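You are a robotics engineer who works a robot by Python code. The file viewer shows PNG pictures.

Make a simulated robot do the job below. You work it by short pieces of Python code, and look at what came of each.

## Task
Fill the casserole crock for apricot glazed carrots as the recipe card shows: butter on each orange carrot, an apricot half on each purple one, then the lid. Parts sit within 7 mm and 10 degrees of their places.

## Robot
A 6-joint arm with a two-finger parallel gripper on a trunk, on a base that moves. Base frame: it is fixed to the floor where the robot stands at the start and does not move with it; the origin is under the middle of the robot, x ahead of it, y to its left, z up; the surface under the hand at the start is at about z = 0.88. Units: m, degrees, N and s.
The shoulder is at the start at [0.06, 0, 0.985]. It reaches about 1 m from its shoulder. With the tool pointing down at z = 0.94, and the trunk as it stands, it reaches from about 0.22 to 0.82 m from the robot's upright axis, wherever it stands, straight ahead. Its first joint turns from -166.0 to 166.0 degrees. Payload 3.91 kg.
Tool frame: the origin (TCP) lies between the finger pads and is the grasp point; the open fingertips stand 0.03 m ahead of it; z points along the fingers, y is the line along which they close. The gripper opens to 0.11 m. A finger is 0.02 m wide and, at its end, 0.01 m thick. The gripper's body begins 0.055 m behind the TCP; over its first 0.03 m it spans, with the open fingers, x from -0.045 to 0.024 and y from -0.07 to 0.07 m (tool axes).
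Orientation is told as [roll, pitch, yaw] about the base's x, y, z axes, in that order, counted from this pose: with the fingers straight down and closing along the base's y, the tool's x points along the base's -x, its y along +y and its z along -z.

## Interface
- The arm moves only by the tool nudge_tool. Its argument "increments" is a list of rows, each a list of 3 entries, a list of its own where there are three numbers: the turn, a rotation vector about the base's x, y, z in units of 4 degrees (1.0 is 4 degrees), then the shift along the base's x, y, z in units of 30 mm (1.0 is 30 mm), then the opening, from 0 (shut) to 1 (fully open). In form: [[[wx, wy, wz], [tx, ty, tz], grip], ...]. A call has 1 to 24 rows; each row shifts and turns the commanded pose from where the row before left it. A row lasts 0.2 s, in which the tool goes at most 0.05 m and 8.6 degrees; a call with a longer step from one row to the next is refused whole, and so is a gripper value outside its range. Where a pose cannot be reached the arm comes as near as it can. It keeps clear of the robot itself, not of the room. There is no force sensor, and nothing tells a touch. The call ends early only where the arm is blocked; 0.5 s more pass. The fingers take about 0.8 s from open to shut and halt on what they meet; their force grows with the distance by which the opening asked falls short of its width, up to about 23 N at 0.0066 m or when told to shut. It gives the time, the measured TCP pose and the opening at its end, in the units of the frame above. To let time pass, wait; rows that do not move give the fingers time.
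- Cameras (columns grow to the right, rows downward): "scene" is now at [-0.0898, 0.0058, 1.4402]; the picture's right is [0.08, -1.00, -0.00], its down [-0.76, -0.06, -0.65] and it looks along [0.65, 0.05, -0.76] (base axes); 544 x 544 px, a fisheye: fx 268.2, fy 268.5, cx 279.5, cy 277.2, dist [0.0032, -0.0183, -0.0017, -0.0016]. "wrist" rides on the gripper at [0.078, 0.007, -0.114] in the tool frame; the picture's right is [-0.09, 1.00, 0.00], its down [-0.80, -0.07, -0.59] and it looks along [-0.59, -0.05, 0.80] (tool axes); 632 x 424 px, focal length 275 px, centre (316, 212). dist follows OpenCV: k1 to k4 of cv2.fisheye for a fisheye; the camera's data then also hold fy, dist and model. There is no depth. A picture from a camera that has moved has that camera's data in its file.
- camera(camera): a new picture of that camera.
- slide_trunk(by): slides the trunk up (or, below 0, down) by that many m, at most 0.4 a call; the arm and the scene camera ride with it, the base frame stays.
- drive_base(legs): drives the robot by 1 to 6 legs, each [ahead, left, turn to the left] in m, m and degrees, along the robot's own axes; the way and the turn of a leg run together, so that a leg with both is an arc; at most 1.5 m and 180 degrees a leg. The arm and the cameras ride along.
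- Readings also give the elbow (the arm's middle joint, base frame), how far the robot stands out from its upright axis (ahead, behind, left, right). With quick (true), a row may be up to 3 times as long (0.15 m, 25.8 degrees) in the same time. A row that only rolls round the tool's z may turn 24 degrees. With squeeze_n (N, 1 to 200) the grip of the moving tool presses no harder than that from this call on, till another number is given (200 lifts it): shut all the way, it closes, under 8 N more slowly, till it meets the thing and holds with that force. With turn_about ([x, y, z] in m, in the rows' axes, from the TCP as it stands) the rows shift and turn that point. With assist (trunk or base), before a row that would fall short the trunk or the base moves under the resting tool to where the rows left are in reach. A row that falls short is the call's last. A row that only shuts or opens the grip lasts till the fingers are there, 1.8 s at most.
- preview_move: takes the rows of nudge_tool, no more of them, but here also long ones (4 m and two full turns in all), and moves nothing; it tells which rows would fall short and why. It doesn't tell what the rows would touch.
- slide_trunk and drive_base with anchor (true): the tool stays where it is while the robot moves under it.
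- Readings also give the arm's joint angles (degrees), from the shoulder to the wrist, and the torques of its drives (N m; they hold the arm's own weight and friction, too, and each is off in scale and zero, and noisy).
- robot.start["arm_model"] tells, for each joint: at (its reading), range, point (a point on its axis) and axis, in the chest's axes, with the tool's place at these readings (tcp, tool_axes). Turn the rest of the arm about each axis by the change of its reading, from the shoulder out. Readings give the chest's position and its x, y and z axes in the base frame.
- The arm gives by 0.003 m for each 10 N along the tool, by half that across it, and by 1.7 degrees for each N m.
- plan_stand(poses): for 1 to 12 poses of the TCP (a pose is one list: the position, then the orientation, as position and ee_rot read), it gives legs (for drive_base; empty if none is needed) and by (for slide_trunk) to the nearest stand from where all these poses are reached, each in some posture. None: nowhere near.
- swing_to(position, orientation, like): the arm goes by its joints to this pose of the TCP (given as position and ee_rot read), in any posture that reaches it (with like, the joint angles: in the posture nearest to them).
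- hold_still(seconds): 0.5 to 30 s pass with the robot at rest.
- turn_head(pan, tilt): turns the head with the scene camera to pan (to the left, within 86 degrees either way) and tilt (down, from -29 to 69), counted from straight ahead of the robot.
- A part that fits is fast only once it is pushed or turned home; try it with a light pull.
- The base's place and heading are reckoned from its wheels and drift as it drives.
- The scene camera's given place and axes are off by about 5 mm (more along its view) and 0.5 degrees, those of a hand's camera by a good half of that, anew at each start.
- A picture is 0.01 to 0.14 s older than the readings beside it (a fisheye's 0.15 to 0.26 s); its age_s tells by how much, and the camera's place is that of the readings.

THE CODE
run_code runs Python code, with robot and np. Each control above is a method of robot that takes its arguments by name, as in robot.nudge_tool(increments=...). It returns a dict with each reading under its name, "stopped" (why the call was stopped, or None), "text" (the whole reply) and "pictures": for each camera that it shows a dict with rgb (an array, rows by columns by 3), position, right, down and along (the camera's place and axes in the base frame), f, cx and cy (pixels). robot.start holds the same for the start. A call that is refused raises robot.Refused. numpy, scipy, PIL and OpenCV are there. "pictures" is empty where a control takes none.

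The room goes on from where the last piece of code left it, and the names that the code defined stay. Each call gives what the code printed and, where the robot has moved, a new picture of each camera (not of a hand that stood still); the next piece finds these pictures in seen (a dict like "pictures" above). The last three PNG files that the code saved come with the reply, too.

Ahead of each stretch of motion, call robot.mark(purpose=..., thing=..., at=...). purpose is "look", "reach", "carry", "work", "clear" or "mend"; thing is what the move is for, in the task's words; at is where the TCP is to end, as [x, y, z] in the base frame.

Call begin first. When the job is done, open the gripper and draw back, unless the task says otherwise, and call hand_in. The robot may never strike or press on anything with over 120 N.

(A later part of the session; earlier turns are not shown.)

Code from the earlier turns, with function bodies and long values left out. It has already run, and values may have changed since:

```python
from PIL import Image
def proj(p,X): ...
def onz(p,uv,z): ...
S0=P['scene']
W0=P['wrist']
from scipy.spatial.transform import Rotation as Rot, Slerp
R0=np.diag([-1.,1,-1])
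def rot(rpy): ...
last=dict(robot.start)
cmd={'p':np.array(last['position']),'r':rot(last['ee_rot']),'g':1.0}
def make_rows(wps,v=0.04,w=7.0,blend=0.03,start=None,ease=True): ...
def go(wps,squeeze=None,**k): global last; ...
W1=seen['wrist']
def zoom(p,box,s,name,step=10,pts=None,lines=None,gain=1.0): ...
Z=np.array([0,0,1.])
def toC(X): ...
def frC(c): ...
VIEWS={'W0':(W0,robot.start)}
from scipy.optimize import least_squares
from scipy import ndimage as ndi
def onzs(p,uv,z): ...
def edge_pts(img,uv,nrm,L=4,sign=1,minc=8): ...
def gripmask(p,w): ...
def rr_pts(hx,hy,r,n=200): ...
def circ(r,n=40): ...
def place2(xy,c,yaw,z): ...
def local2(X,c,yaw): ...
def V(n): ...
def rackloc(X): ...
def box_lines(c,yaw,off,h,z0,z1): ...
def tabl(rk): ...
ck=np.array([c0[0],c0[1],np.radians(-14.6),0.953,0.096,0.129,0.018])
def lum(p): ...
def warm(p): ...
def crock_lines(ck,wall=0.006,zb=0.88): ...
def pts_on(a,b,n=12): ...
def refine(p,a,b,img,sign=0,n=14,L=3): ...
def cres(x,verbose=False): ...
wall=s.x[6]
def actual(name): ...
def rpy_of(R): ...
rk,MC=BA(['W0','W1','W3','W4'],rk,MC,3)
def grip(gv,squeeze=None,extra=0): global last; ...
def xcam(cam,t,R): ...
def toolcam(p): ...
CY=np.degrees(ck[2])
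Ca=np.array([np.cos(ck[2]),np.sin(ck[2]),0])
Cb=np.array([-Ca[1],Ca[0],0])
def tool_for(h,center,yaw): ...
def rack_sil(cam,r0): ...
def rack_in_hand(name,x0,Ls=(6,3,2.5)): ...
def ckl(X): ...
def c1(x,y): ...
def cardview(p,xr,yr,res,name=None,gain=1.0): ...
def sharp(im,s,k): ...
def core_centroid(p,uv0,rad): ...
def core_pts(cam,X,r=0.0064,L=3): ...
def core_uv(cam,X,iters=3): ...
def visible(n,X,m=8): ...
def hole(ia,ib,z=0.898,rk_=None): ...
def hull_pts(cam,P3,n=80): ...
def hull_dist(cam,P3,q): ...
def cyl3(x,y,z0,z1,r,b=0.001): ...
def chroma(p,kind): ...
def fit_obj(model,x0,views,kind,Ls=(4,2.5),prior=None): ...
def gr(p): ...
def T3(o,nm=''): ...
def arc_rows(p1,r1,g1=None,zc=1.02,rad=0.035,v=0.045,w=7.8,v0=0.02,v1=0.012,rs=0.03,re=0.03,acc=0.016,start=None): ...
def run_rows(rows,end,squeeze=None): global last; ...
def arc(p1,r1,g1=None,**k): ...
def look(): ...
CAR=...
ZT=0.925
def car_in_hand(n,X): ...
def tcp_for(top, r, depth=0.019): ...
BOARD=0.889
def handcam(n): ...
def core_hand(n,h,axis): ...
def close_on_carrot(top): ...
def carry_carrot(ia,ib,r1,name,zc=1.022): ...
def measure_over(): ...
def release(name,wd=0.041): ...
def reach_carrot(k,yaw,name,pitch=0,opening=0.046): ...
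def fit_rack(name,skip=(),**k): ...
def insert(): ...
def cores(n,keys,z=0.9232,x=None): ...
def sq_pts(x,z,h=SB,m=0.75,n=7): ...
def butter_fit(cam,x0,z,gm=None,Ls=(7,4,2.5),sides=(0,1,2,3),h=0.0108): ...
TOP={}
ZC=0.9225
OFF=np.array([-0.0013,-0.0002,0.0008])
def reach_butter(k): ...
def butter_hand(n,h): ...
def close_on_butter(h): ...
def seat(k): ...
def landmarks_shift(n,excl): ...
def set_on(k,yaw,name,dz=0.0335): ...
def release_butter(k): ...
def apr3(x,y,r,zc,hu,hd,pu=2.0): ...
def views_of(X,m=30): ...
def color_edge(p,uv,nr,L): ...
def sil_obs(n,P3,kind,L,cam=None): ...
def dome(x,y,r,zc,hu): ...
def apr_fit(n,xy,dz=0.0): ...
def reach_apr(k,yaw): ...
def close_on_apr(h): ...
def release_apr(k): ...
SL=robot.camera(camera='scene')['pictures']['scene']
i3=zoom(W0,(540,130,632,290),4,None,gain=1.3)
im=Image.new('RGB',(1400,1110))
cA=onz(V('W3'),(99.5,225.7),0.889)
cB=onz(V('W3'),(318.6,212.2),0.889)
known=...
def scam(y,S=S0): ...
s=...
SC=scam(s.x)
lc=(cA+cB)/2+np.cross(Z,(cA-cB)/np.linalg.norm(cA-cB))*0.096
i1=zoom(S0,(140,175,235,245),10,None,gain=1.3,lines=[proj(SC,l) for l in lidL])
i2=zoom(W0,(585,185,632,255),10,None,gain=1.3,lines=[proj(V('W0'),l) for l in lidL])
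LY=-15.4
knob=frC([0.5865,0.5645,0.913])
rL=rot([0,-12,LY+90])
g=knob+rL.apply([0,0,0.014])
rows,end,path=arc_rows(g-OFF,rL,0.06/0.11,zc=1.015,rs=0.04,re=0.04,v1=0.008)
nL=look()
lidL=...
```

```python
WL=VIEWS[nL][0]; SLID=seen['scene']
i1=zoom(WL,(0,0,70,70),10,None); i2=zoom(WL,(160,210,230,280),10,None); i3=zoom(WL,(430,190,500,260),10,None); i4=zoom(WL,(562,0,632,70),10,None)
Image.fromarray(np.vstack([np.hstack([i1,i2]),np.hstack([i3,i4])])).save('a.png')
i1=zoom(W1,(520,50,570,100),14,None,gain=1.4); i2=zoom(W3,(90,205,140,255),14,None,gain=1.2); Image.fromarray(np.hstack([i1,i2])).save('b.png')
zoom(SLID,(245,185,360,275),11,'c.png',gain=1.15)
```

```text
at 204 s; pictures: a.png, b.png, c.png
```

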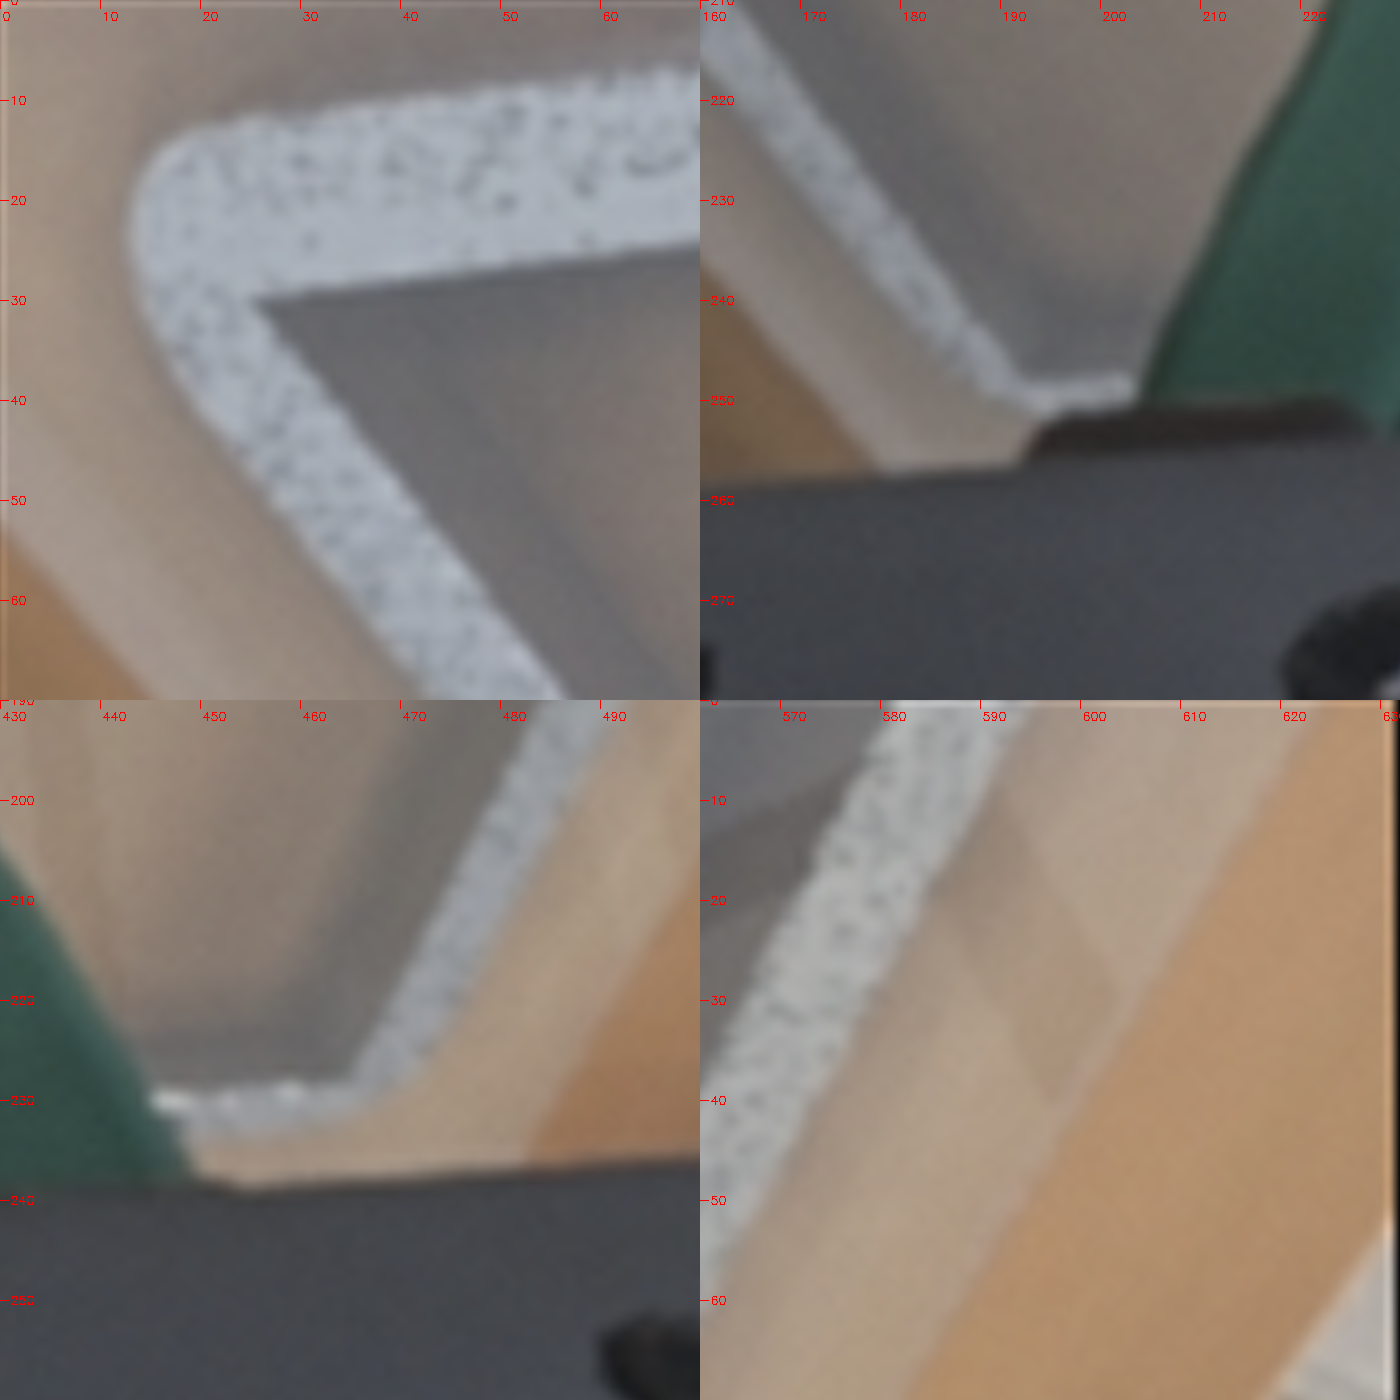

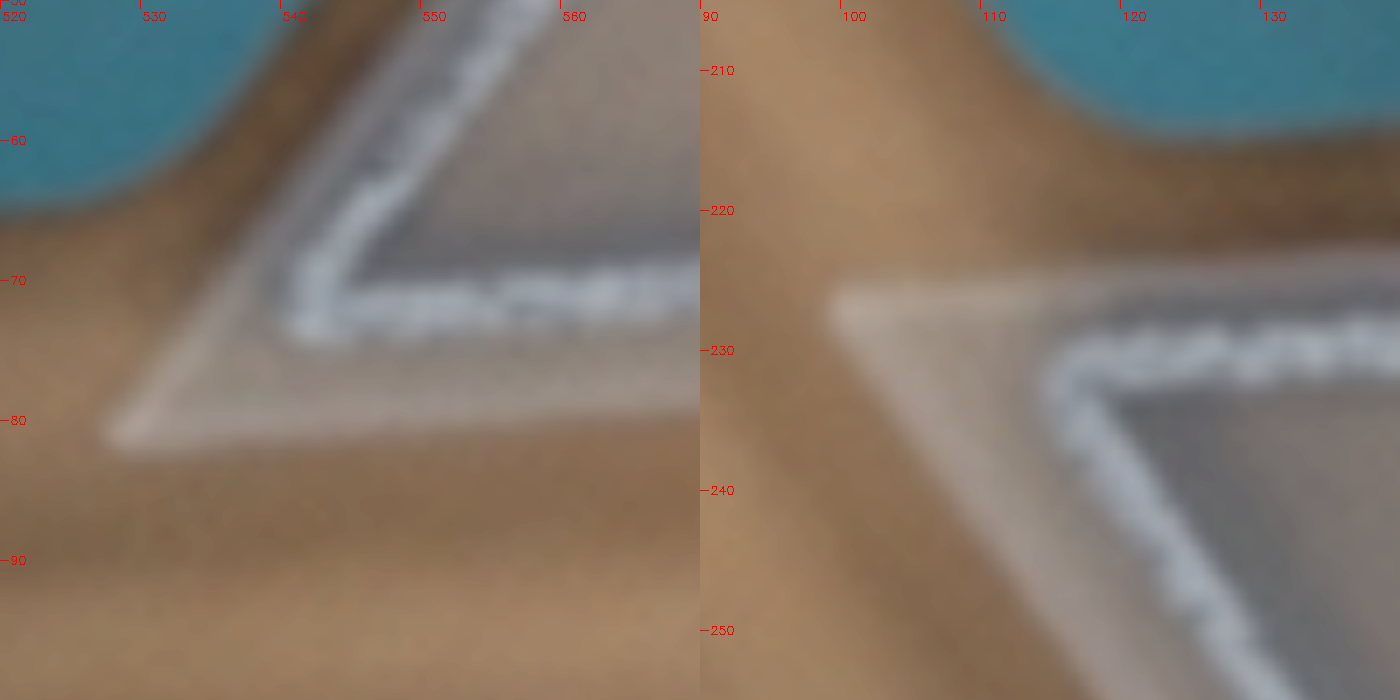

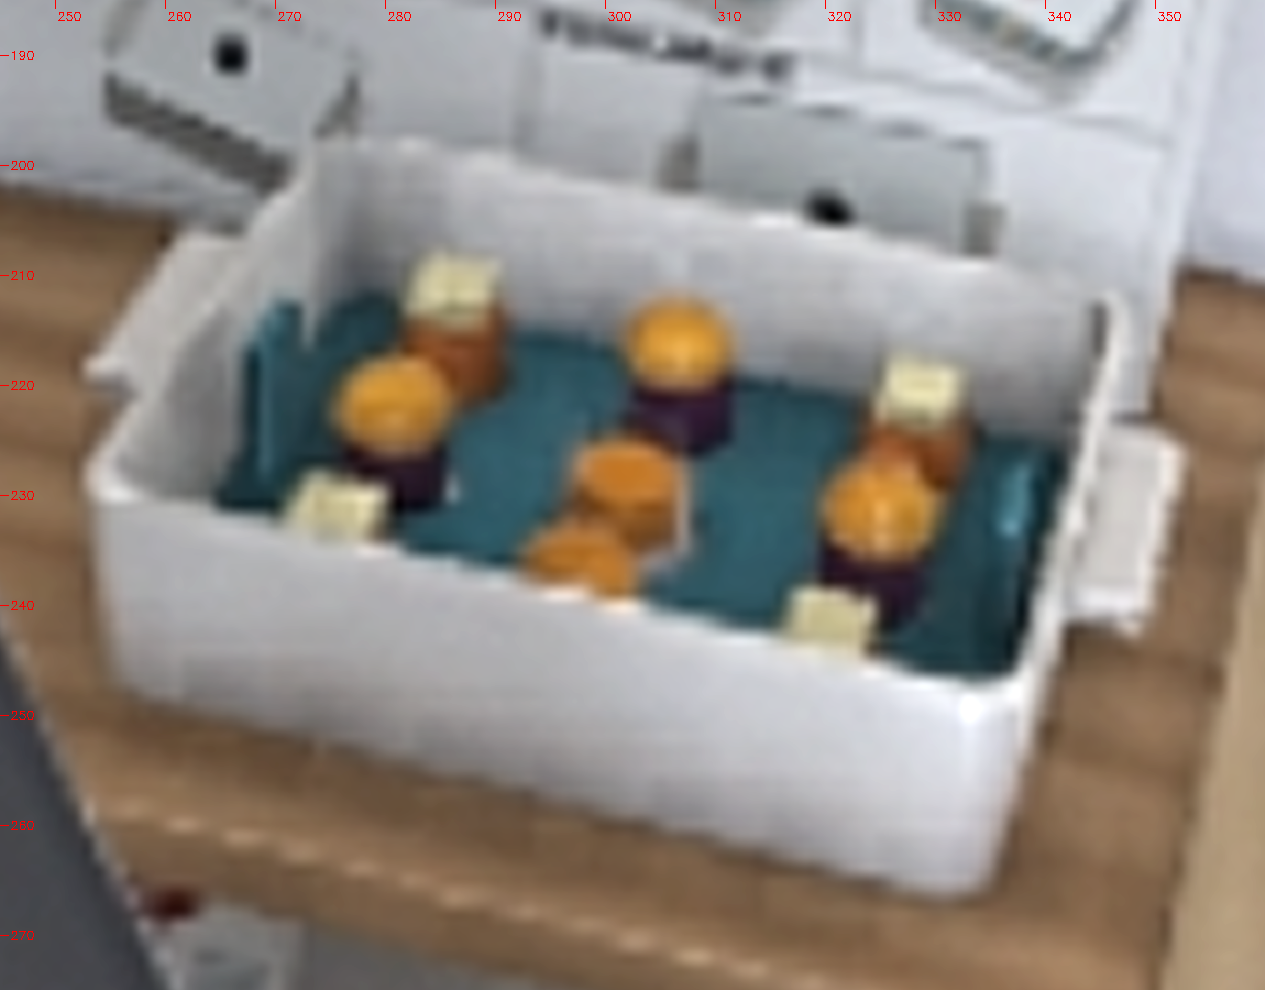

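```python
X=T3([(nL,(25,30)),('W1',(544.2,69.7)),('W3',(118.3,233))],'lip inner corner'); zl=X[2]
T3([(nL,(192.3,248)),('W0',(610,251.3))],'far-left inner')
def blue(p): f=p['rgb'].astype(float); return f[...,2]+0.7*(f[...,2]-f[...,0])
def lid_res(cam,y,E_):
    out=[]
    for kind,q in E_:
        X=onzs(cam,q,y[3]); a,b=local2(X,y[:2],y[2]); d=np.maximum(np.abs(a)-y[4],np.abs(b)-y[5])-(y[6] if kind=='out' else 0)
        out.append(d*cam['f']/np.linalg.norm(X-cam['position'],axis=1))
    return np.concatenate(out)
def lid_edges(p,cam,y,L,gm):
    E_=[]; Bc=ndi.median_filter(blue(p),3)
    for kind,wd,sg in (('in',0,1),('out',y[6],-1)):
        for ax,s_ in ((0,1),(0,-1),(1,1),(1,-1)):
            t=np.linspace(-0.9,0.9,50); xy=np.zeros((50,2)); xy[:,ax]=s_*(y[4+ax]+wd); xy[:,1-ax]=t*y[5-ax]
            o=np.zeros(2); o[ax]=s_*0.001; uv=proj(cam,place2(xy,y[:2],y[2],y[3])); uo=proj(cam,place2(xy+o,y[:2],y[2],y[3]))-uv
            tg=uv[-1]-uv[0]; nr=np.array([tg[1],-tg[0]])/np.linalg.norm(tg); nr=np.tile(nr*np.sign(nr@uo[25]),(50,1))
            q,ok=edge_pts(Bc,uv,nr,L,sg,5); ii=np.clip(np.round(q).astype(int),0,[631,423]); ok&=~gm[ii[:,1],ii[:,0]]&(q[:,1]>2)
            if ok.sum(): E_.append((kind,q[ok]))
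    return E_
ld=np.array([knob[0],knob[1],np.radians(LY),zl,0.1135,0.081,0.004]); gmL=gripmask(WL,0.06)
for L in (9,5,3,2.5):
    E_=lid_edges(WL,V(nL),ld,L,gmL)
    s=least_squares(lambda y:np.r_[lid_res(V(nL),y,E_),(y[3]-zl)/1e-5],ld,loss='soft_l1',f_scale=0.4,x_scale=1e-3); ld=s.x
print(ld.round(4),np.degrees(ld[2]),toC(np.r_[ld[:2],0]),np.median(np.abs(s.fun)),[len(e[1]) for e in E_])
for uv in [(0,53),(15,70),(177.5,257),(482.5,236),(582,70),(623.5,0)]:
    X=onz(V(nL),uv,zl+0.004); print(np.round(local2(X,ld[:2],ld[2]),4))
t,R=actual(nL); print('centre in hand',((R@R0).T@(np.r_[ld[:2],0.915]-t)*1000).round(1))
def lid_lines(y): return [place2(rr_pts(y[4]+w_,y[5]+w_,0.0005+w_),y[:2],y[2],y[3]) for w_ in (0,y[6])]+[place2(circ(r_),y[:2],0,z) for r_,z in ((0.018,0.919),(0.012,y[3]+0.004))]
zoom(WL,(0,0,632,280),2.5,'a.png',step=20,gain=1.2,lines=[proj(V(nL),l) for l in lid_lines(ld)])
```

```text
lip inner corner [0.6979 0.4844 0.8848] [[np.float64(3.9), np.float64(-1.7)], [np.float64(-0.5), np.float64(1.2)], [np.float64(0.1), np.float64(0.4)]]
far-left inner [0.6995 0.6404 0.8867] [[np.float64(1.7), np.float64(-2.8)], [np.float64(0.7), np.float64(1.1)]]
[ 1.2811  2.5997 -0.2722  0.8848  0.1135  2.3417  0.0057] -15.593722352677073 [0.63883275 2.82690805 0.        ] 0.09244754086924498 [4]
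[ 0.1607 -2.3322]
[ 0.1606 -2.3253]
[ 0.1601 -2.17  ]
[-0.0967 -2.1722]
[-0.0946 -2.3017]
[-0.094  -2.3278]
centre in hand [2212.5   19.8 -485.6]
at 204 s; pictures: a.png
```

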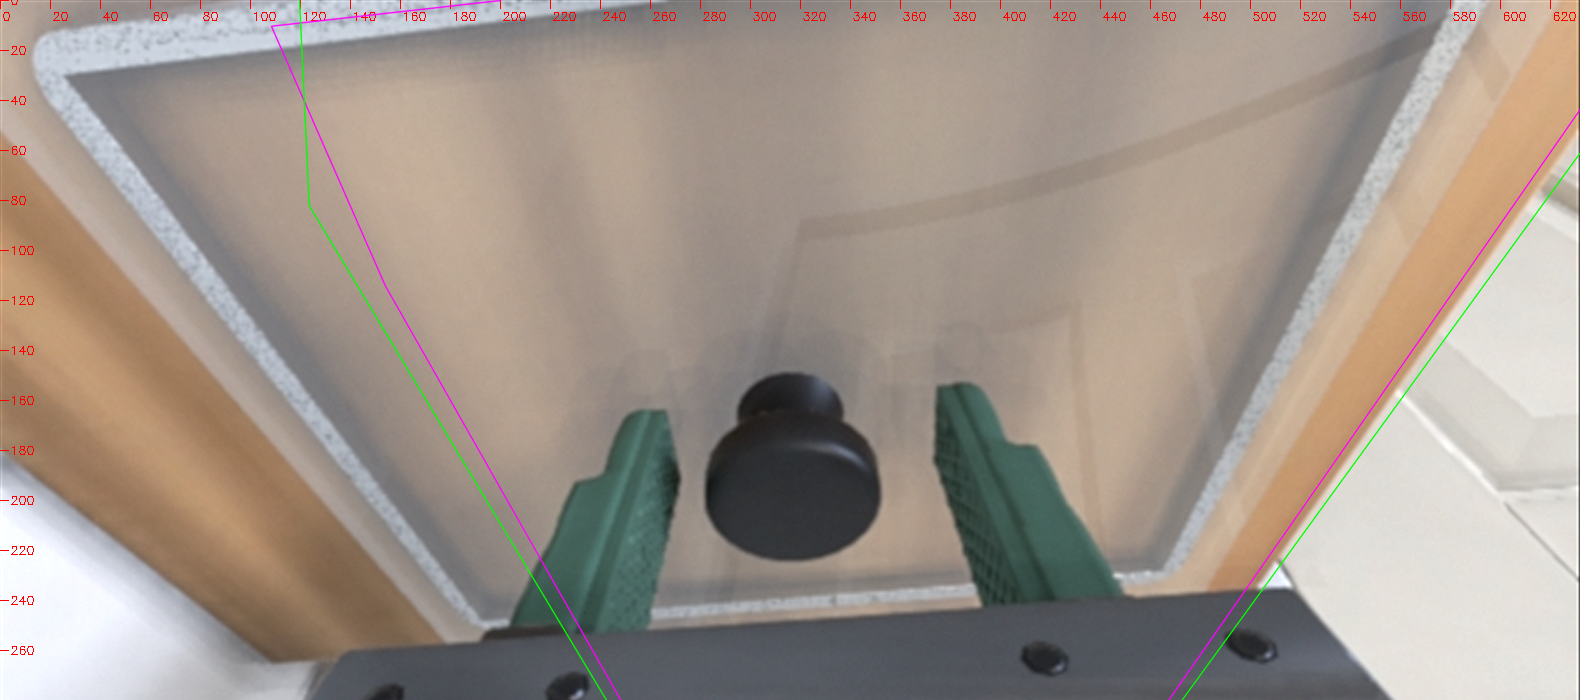

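```python
zl=0.886
C3=onzs(V(nL),[(25,30),(192.3,248),(465,228)],zl); print(toC(C3).round(4))
c_=(C3[0]+C3[2])/2; ld0=np.array([c_[0],c_[1],np.arctan2(*(C3[1]-C3[2])[[1,0]]),zl,np.linalg.norm(C3[1]-C3[2])/2,np.linalg.norm(C3[0]-C3[1])/2,0.005]); print(ld0); ld=ld0.copy()
for L in (4,3,2.5):
    E_=lid_edges(WL,V(nL),ld,L,gmL)
    s=least_squares(lambda y:np.r_[lid_res(V(nL),y,E_),(y[3]-zl)/1e-5,(y-ld0)/0.01],ld,loss='soft_l1',f_scale=0.4,x_scale=1e-3); ld=s.x
print(ld.round(4),np.degrees(ld[2]),toC(np.r_[ld[:2],0]),np.median(np.abs(s.fun)),[len(e[1]) for e in E_])
for uv in [(0,53),(15,70),(177.5,257),(482.5,236),(582,70),(623.5,0)]:
    X=onz(V(nL),uv,zl+0.004); print(np.round(local2(X,ld[:2],ld[2]),4))
t,R=actual(nL); print('centre in hand',((R@R0).T@(np.r_[ld[:2],0.915]-t)*1000).round(1))
zoom(WL,(0,0,632,280),2.5,'a.png',step=20,gain=1.2,lines=[proj(V(nL),l) for l in lid_lines(ld)])
```

```text
[[0.6989 0.4846 0.886 ]
 [0.7034 0.6451 0.886 ]
 [0.4782 0.6504 0.886 ]]
[ 0.70474959  0.41443935 -0.25938262  0.886       0.11265338  0.08029187
  0.005     ]
[ 0.7048  0.4146 -0.2638  0.886   0.1125  0.0801  0.0056] -15.11201237941312 [0.58854199 0.56770468 0.        ] 0.12338437990630544 [50, 48, 21, 50, 48, 7]
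[ 0.1266 -0.0741]
[ 0.1265 -0.0672]
[0.1273 0.0866]
[-0.1271  0.0867]
[-0.1261 -0.0416]
[-0.1257 -0.0676]
centre in hand [  2.9  -3.1 -12.7]
at 204 s; pictures: a.png
```

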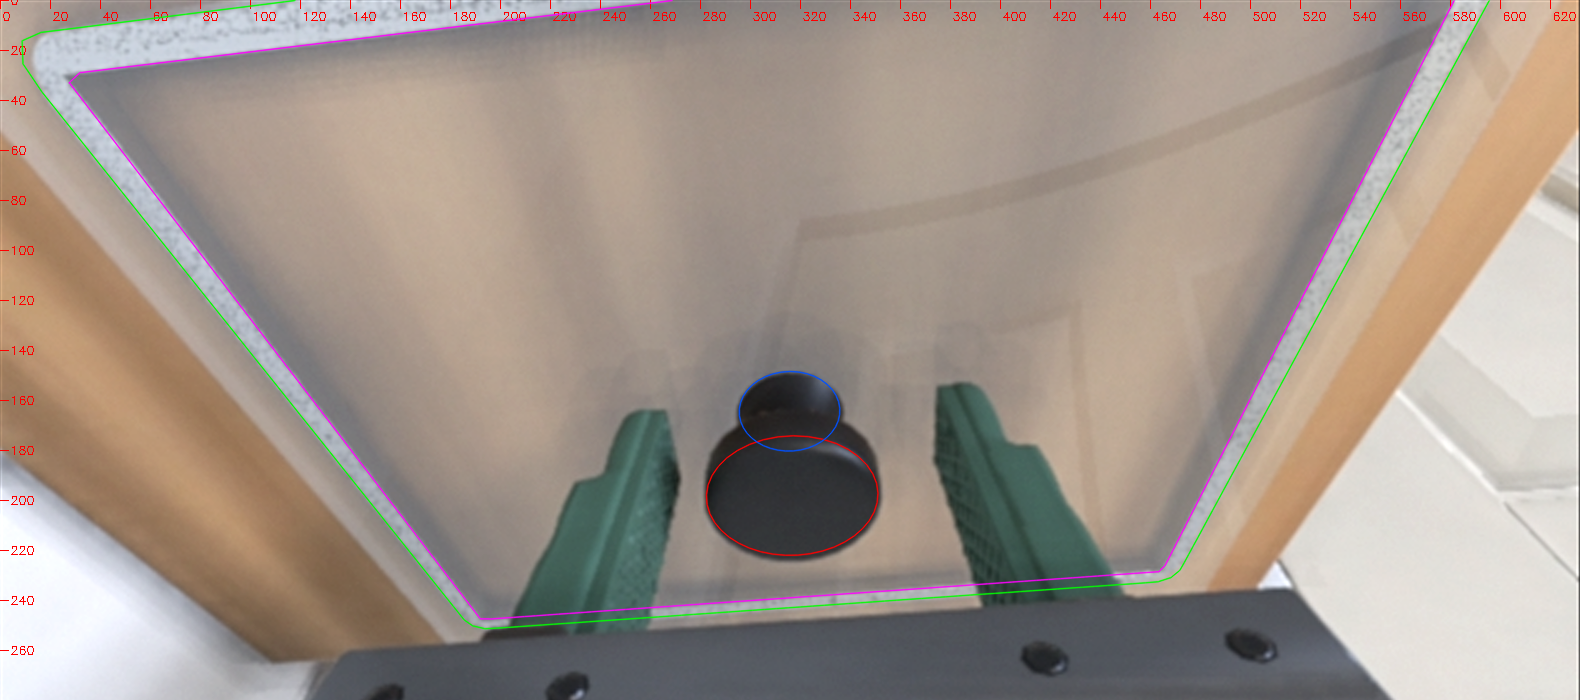

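```python
d=cmd['r'].apply([0.002,-0.0027,0]); d[2]=0
go([(cmd['p']+d,None,0.048/0.11,0.004)],ease=False,squeeze=200)
grip(0.0,200); nG=look()
def lid_in_hand(n,x0,Ls=(6,3,2.5)):
    p,r=VIEWS[n]; cam=toolcam(p); gm=gripmask(p,r['gripper_width']); x=np.array(x0,float); y=ld.copy(); y[:4]=0
    for L in Ls:
        E_=lid_edges(p,xcam(cam,x[:3],Rot.from_euler('xyz',x[3:]).as_matrix()),y,L,gm)
        s=least_squares(lambda z:np.r_[lid_res(xcam(cam,z[:3],Rot.from_euler('xyz',z[3:]).as_matrix()),y,E_),(z[:3]-x0[:3])/0.005,(z[3:]-x0[3:])/0.05],x,loss='soft_l1',f_scale=0.4,x_scale=1e-3); x=s.x
    t,R=actual(n); Rh=R@R0; w_=Rot.from_matrix(Rh@Rot.from_euler('xyz',x[3:]).as_matrix()).as_euler('xyz',degrees=True)
    print(n,'lid in hand',(x[:3]*1000).round(1),np.degrees(x[3:]).round(2),[len(e[1]) for e in E_],np.median(np.abs(s.fun)).round(2),'world',(t+Rh@x[:3]).round(4),w_.round(2)); return x
t,R=actual(nG); Rh=R@R0
l0=np.r_[Rh.T@(np.r_[ld[:2],zl]-t),Rot.from_matrix(Rh.T@rot([0,0,np.degrees(ld[2])]).as_matrix()).as_euler('xyz')]
lG=lid_in_hand(nG,l0)
if 0.031<last['gripper_width']<0.038:
    robot.mark(purpose='carry',thing='lid',at=[float(ck[0]),float(ck[1]),0.994])
    p0=cmd['p'].copy(); ZG=p0[2]
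    go([(p0+[0,0,0.012],None,None,0.008),(p0+[0,0,0.055]-0.015*Ca-0.03*Cb,None,None,0.02)]); nH=look(); lH=lid_in_hand(nH,lG)
```

```text
t 204.9 pos [0.7034, 0.4102, 0.9266] rot [0.1, -12.0, 74.6] w 0.0479 stop None J [-35.3, 65.6, 0.0, 27.7, 7.8, 77.4, -40.4]
t 205.8 pos [0.7033, 0.4102, 0.9266] rot [0.1, -11.9, 74.5] w 0.0372 stop None J [-35.3, 65.6, 0.0, 27.6, 7.8, 77.5, -40.4]
V96 lid in hand [ -4.5   0.3 -41.4] [-11.87  -0.21 -89.64] [50, 47, 8, 16, 50, 47, 2] 0.24 world [0.704  0.4145 0.8852] [  0.02  -0.18 -15.1 ]
t 207.5 pos [0.6815, 0.3873, 0.9817] rot [0.2, -11.8, 74.5] w 0.0372 stop None J [-34.8, 58.0, 0.0, 34.0, 7.8, 78.9, -40.8]
V97 lid in hand [ -4.3   0.7 -41.5] [-11.74  -0.54 -89.66] [50, 47, 8, 17, 50, 1, 3] 0.12 world [0.6819 0.3909 0.9406] [  0.1   -0.43 -15.19]
at 207 s; pictures: scene, wrist
```

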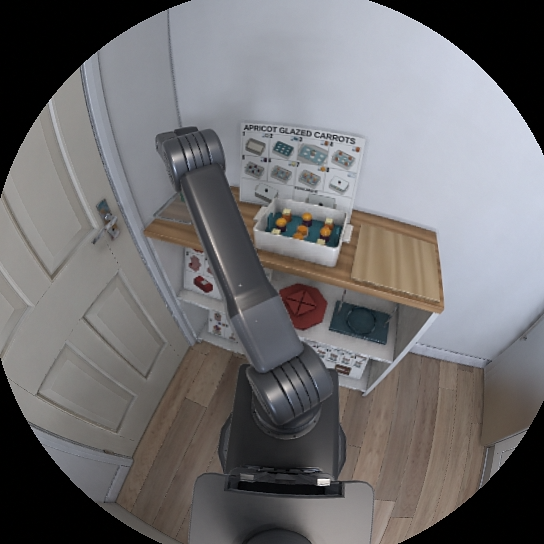

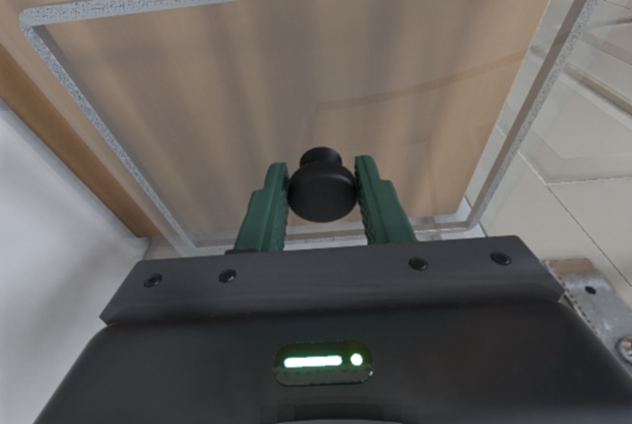

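```python
def lid_goal(l,zplane,center=None):
    Rl=rot([0,0,CY-90]); Rh=Rl*Rot.from_euler('xyz',l[3:]).inv()
    c=np.r_[ck[:2] if center is None else center,zplane]
    return c-Rh.apply(l[:3]),Rh
CC=ck[:2]+0.0006*Ca[:2]
gp,gr_=lid_goal(lH,0.969,CC); print(gp,gr_.as_euler('xyz',degrees=True))
y0=74.6; y1=gr_.as_euler('xyz',degrees=True)[2]
wp=[(frC([0.53,0.47,1.02]),[0,-12,y0-10],None,0.03),(frC([0.505,0.33,1.028]),[0,-12,(y0+y1)/2],None,0.03),(gp-OFF+[0,0,0.014]+0.025*Cb-0.006*Ca,gr_,None,0.03),(gp-OFF,gr_,None,0.012)]
rows,end=make_rows(wp,w=6); p=cmd['p'].copy(); r=cmd['r']
edge=place2(rr_pts(0.128,0.095,0.001,400),[0,0],0,0)
for row in rows:
    p=p+np.array(row[1])*0.03; r=Rot.from_rotvec(np.radians(np.array(row[0])*4))*r
    X=p+r.apply(lH[:3]+Rot.from_euler('xyz',lH[3:]).apply(edge)); c=toC(X)
    incard=c[:,1]<0.41; dcard=(0.683+0.026*c[:,1]+(c[:,2]-0.88)*0.14-c[:,0])[incard].min() if incard.any() else 9
    over=(c[:,1]<0.29); print('card %.3f wall %.3f zlip %s'%(dcard,0.675-c[:,1].max(),(c[over,2].min()-0.008).round(3) if over.any() else '-'))
print(robot.preview_move(increments=rows[:24])['text'],len(rows))
```

```text
[ 0.55818261 -0.01836719  1.01047449] [  0.60957179 -11.74099082 -15.24659788]
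card 9.000 wall 0.045 zlip -
card 0.035 wall 0.060 zlip -
card 0.053 wall 0.075 zlip -
card 0.061 wall 0.089 zlip -
card 0.058 wall 0.103 zlip -
card 0.047 wall 0.119 zlip 0.974
card 0.033 wall 0.136 zlip 0.975
card 0.035 wall 0.155 zlip 0.976
card 0.040 wall 0.175 zlip 0.977
card 0.040 wall 0.198 zlip 0.977
card 0.039 wall 0.223 zlip 0.977
card 0.038 wall 0.250 zlip 0.976
card 0.040 wall 0.279 zlip 0.976
card 0.042 wall 0.309 zlip 0.975
card 0.046 wall 0.341 zlip 0.975
card 0.052 wall 0.375 zlip 0.975
card 0.059 wall 0.404 zlip 0.974
card 0.055 wall 0.416 zlip 0.969
card 0.052 wall 0.426 zlip 0.963
card 0.051 wall 0.431 zlip 0.96
every row is in reach 20
at 207 s; pictures: scene, wrist
```

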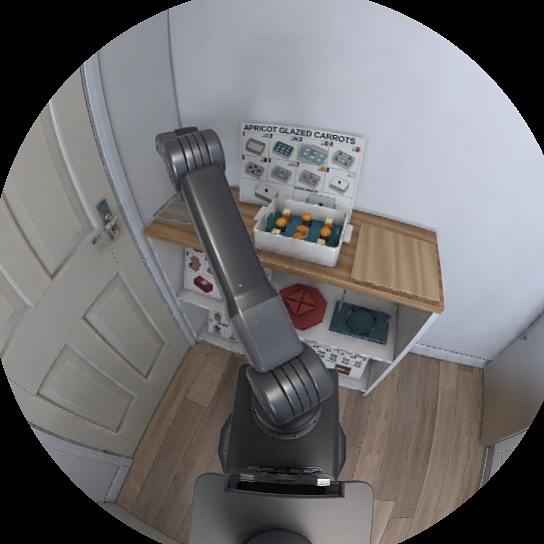

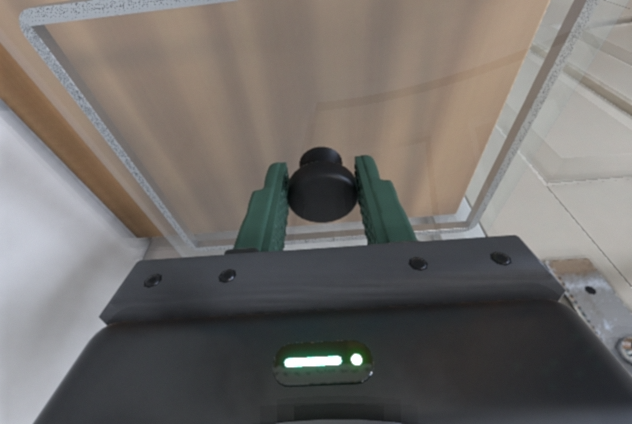

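```python
go(wp,w=6); nI=look(); lI=lid_in_hand(nI,lH); print(actual(nI)[0]-cmd['p'])
zoom(VIEWS[nI][0],(0,0,632,280),2.5,'a.png',step=20,gain=1.1,lines=[proj(V(nI),l) for l in crock_lines(ck,wall)[:2]])
```

```text
t 212.5 pos [0.5572, -0.0194, 1.0097] rot [0.9, -11.9, -15.3] w 0.0372 stop None J [-6.8, 25.1, 0.0, 88.3, -4.3, 55.3, 24.1]
V98 lid in hand [ -5.5   5.5 -41.1] [-11.91  -3.29 -88.82] [46, 31, 14, 14, 27, 31, 1] 0.31 world [ 0.5622 -0.0135  0.9685] [ 3.0000e-02 -2.5300e+00 -1.0455e+02]
[-1.92019431e-03 -4.92041832e-04  9.20229830e-05]
at 213 s; pictures: scene, wrist, a.png
```

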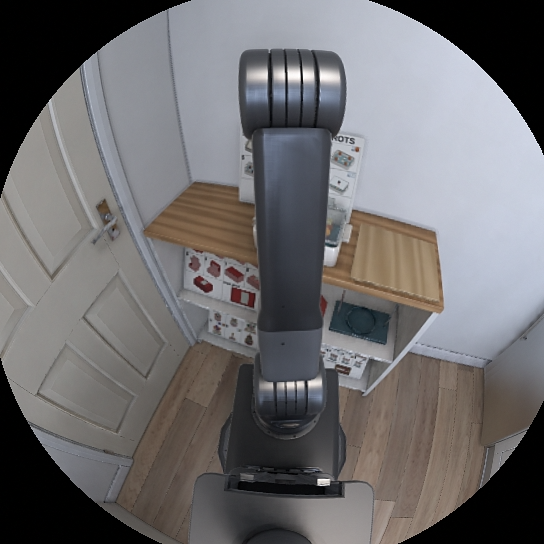

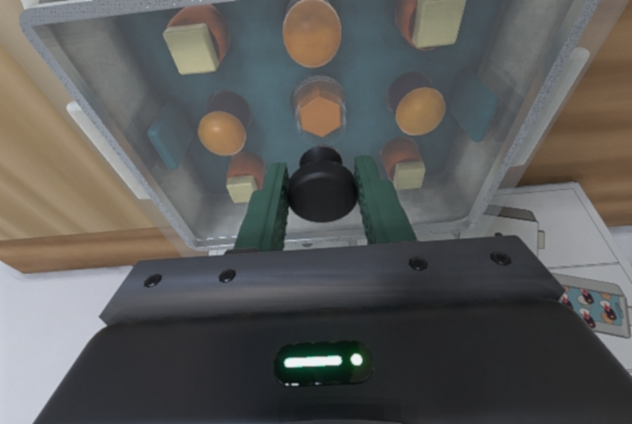

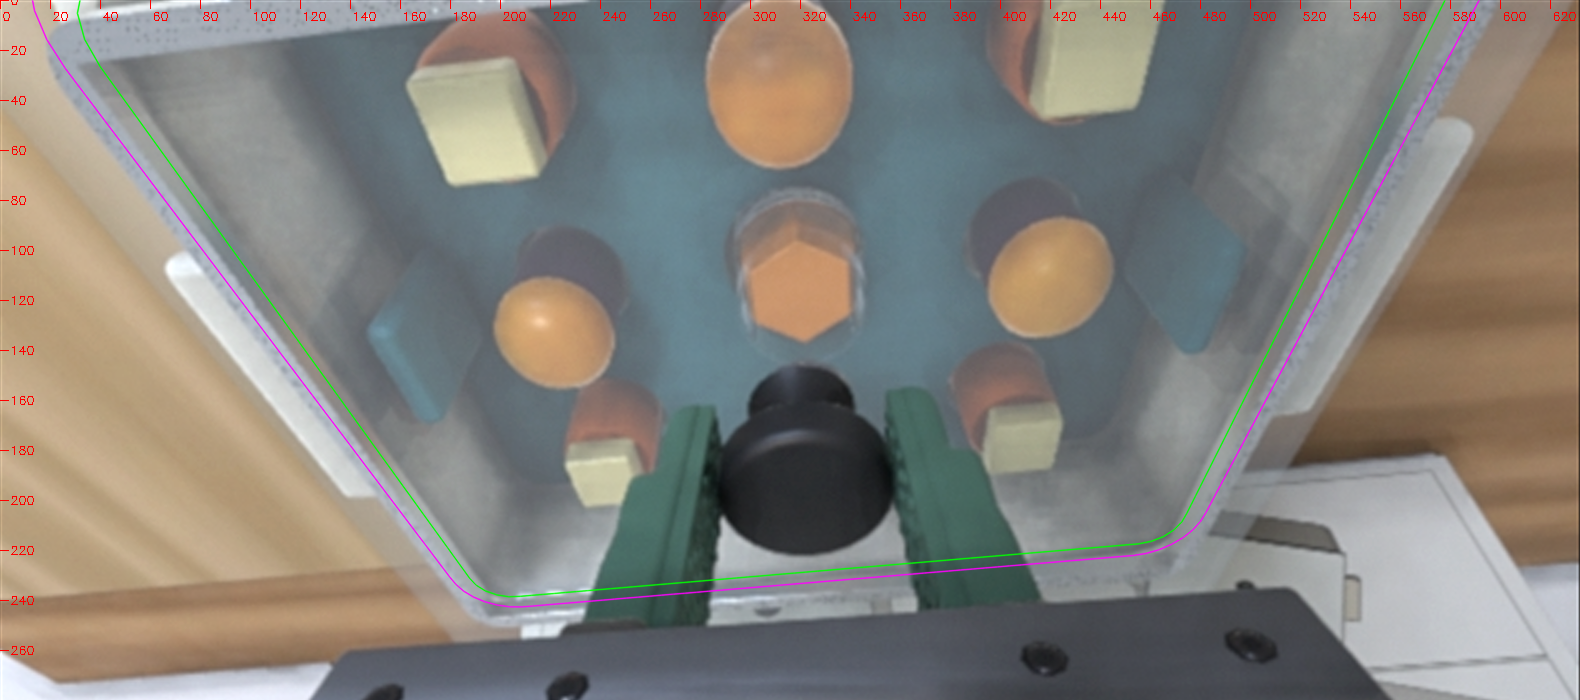

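```python
def lidcam(n,l): return xcam(toolcam(VIEWS[n][0]),l[:3],Rot.from_euler('xyz',l[3:]).as_matrix())
y0_=ld.copy(); y0_[:4]=0
def lip_lines(n,l): return [proj(lidcam(n,l),place2(rr_pts(y0_[4]+w_,y0_[5]+w_,0.0003+w_,1200),[0,0],0,0)) for w_ in (0,y0_[6])]
boxes=[(0,0,70,60),(170,205,240,265),(435,190,505,250),(562,0,632,60)]
rowsI=[np.hstack([zoom(VIEWS[n][0],b,5.5,None,gain=1.3,lines=ln) for b in boxes]) for n,ln in ((nH,lip_lines(nH,lH)),(nI,lip_lines(nI,lH)),(nI,None))]
Image.fromarray(np.vstack(rowsI)).save('a.png')
Image.fromarray(np.hstack([zoom(VIEWS[n][0],(270,130,375,235),6,None,gain=1.6) for n in (nH,nI)])).save('b.png')
```

```text
at 213 s; pictures: a.png, b.png
```

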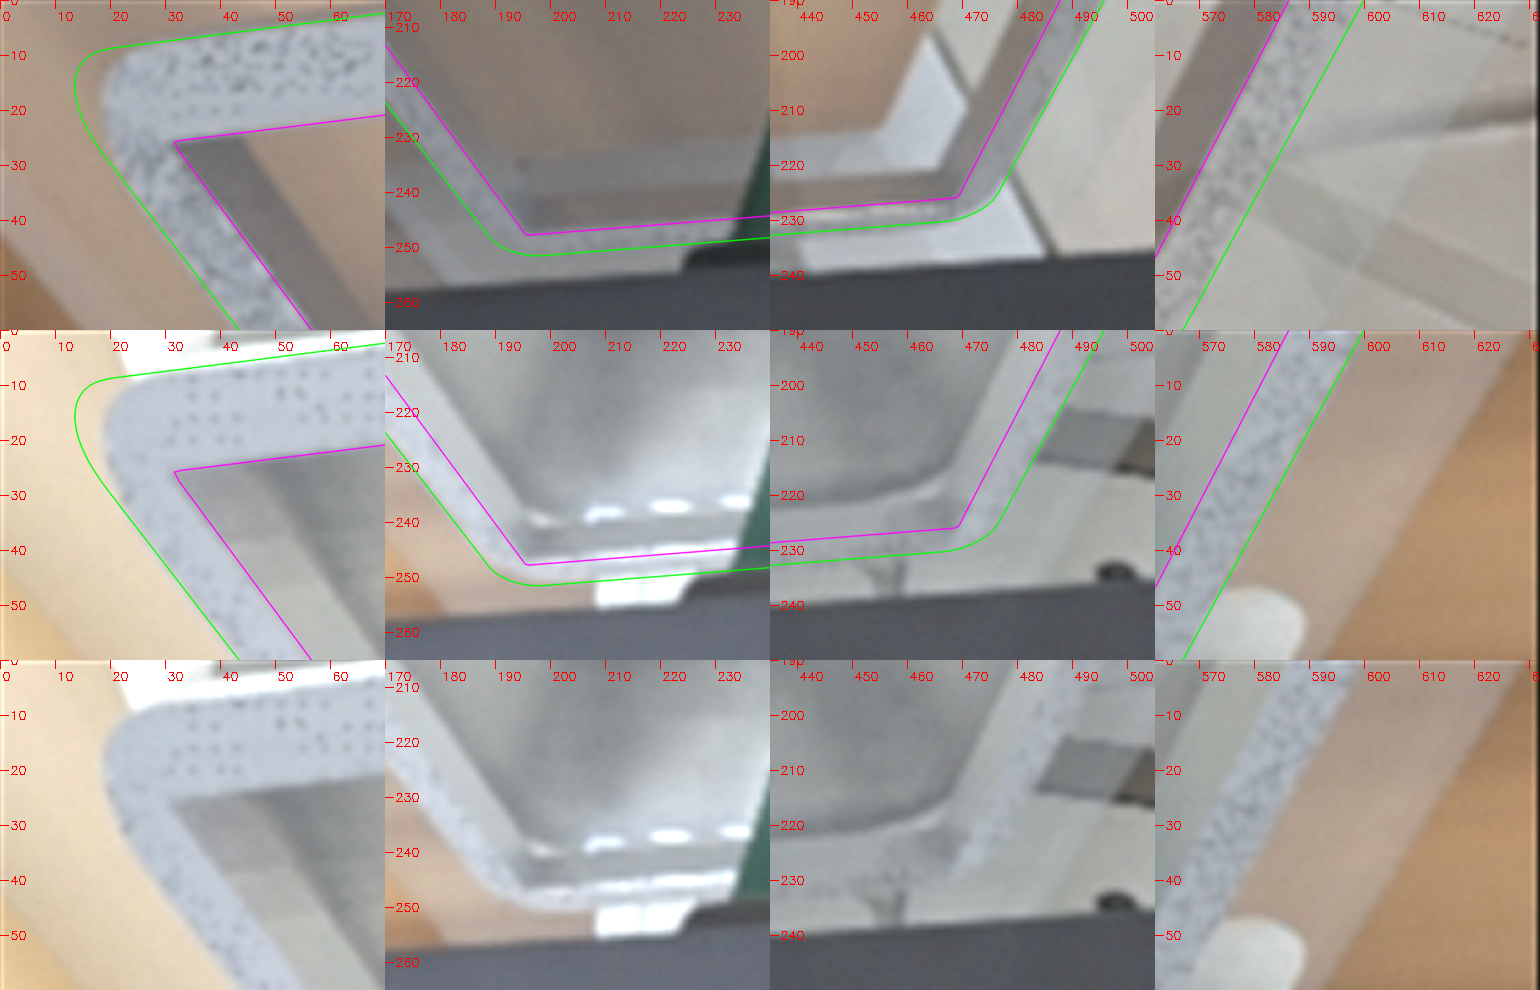

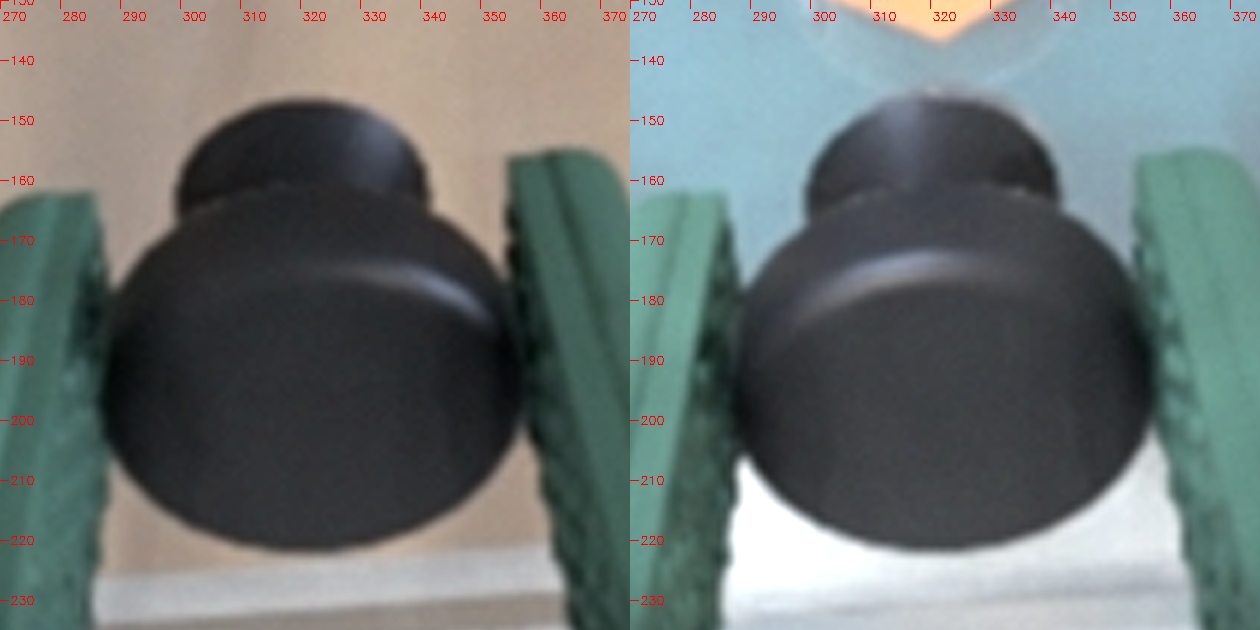

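```python
p=VIEWS[nI][0]; cam=V(nI); Bl=lum(p)
def ends(a,b,z,cam=cam,p=p,L=2.5):
    q=refine(p,a,b,p['rgb'].astype(float)[...,2],L=L,n=8); return ckl(onzs(cam,q,z))
for z in (0.940,0.944):
    print(z,'right outer b',ends((70,112),(135,195),z)[:,1].mean().round(4),'left outer b',ends((586,60),(526,160),z)[:,1].mean().round(4))
    print('  far ends a',ends((141,198.7),(150,198.3),z)[:,0].mean().round(4),ends((511,166),(519,165),z)[:,0].mean().round(4),'near ends a',ends((69,102.7),(75,101.5),z)[:,0].mean().round(4),ends((576,47),(582,47),z)[:,0].mean().round(4))
    o=ends((70,112),(135,195),z); print('  slope',np.degrees(np.polyfit(o[:,0],o[:,1],1)[0]).round(2)); o=ends((586,60),(526,160),z); print('  slope',np.degrees(np.polyfit(o[:,0],o[:,1],1)[0]).round(2))
for k in [(-1,-1),(1,-1),(1,1),(-1,1)]:
    o=butter_fit(cam,[TOP[k][0],TOP[k][1],ck[2]],ZC+0.01,gripmask(p,0.037),Ls=(5,3,2.5)); print(k,None if o is None else (ckl(np.r_[o[0][:2],0])[:2],(np.degrees(o[0][2])-CY).round(1),o[1:]))
for k in [(-1,0),(0,-1),(0,1)]:
    x,e,m=apr_fit(nI,TOP[k][:2],ZC-BOARD); print(k,ckl(np.r_[x,0])[:2],round(e,2),m)
print('jar',ckl(onzs(cam,[(318.7,96),(321.5,136.5),(299,108),(300.5,127.5),(339.5,105),(340,124.5)],0.9222).mean(0)))
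t,R=actual(nI); Rh=R@R0; print('lid',ckl(t+Rh@lH[:3]),(Rot.from_matrix(Rh@Rot.from_euler('xyz',lH[3:]).as_matrix()).as_euler('xyz',degrees=True)-[0,0,CY-90]).round(2))
# rim from earlier views
for n,segs in (('V54',[((100,160.5),(170,153)),((470,126),(570,118))]),('V59',[((150,272),(160,271)),]),):
    for a,b in segs[:2]:
        q=refine(VIEWS[n][0],a,b,lum(VIEWS[n][0]),L=4); print(n,ckl(onzs(V(n),q,0.951))[:,0].mean().round(4))
```

```text
0.94 right outer b -0.1524 left outer b 0.1546
  far ends a 0.0453 0.0466 near ends a -0.0374 -0.0367
  slope -0.38
  slope -0.2
0.944 right outer b -0.1486 left outer b 0.1508
  far ends a 0.0417 0.0429 near ends a -0.039 -0.0383
  slope -0.41
  slope -0.21
(-1, -1) (array([-0.0544, -0.0678]), np.float64(-0.4), (np.float64(0.41276926726812807), 28))
(1, -1) (array([ 0.0555, -0.0708]), np.float64(0.5), (np.float64(0.10203627874041249), 14))
(1, 1) (array([0.0574, 0.0714]), np.float64(0.9), (np.float64(0.12748917409629354), 18))
(-1, 1) (array([-0.0539,  0.069 ]), np.float64(0.6), (np.float64(0.08365944973688036), 20))
(-1, 0) [-0.0531  0.0005] 0.48 65
(0, -1) [ 0.0024 -0.0706] 0.26 79
(0, 1) [0.0009 0.0707] 0.28 79
jar [-0.0011  0.0011  0.9222]
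lid [ 2.000e-04 -2.000e-04  9.683e-01] [0.17 0.33 0.1 ]
V54 -0.0872
V54 -0.0865
V59 0.0982
at 213 s; pictures: none, as the robot has not moved
```

```python
tq0=last['joint torques']
p0=cmd['p']+0.0016*Ca+0.0009*Cb
go([(p0+[0,0,-0.003],None,None,0.003),(p0+[0,0,-0.017],None,None,0.004)]); nK=look()
t,R=actual(nK); Rh=R@R0; print('lid',ckl(t+Rh@lH[:3]),(Rot.from_matrix(Rh@Rot.from_euler('xyz',lH[3:]).as_matrix()).as_euler('xyz',degrees=True)-[0,0,CY-90]).round(2),'off',((t-cmd['p'])*1000).round(1)); print(tq0,last['joint torques'])
rowsI=[np.hstack([zoom(VIEWS[n][0],b,5.5,None,gain=1.2,lines=ln) for b in boxes]) for n,ln in ((nK,lip_lines(nK,lH)),(nK,None))]
Image.fromarray(np.vstack(rowsI)).save('a.png')
zoom(VIEWS[nK][0],(0,0,632,280),2.5,'b.png',step=20,gain=1.1)
```

```text
t 214.2 pos [0.5596, -0.0174, 0.9942] rot [0.3, -11.8, -15.2] w 0.0372 stop None J [-7.2, 26.6, 0.0, 89.2, -5.4, 53.2, 25.1]
lid [0.0017 0.0012 0.9523] [ 0.   -0.33  0.1 ] off [-1.7  0.5  1.1]
[0.46, -18.16, -0.41, -10.38, -1.64, -0.57, -0.07] [1.08, -17.8, -0.2, -9.5, -1.02, -0.51, -0.11]
at 214 s; pictures: scene, wrist, a.png, b.png
```

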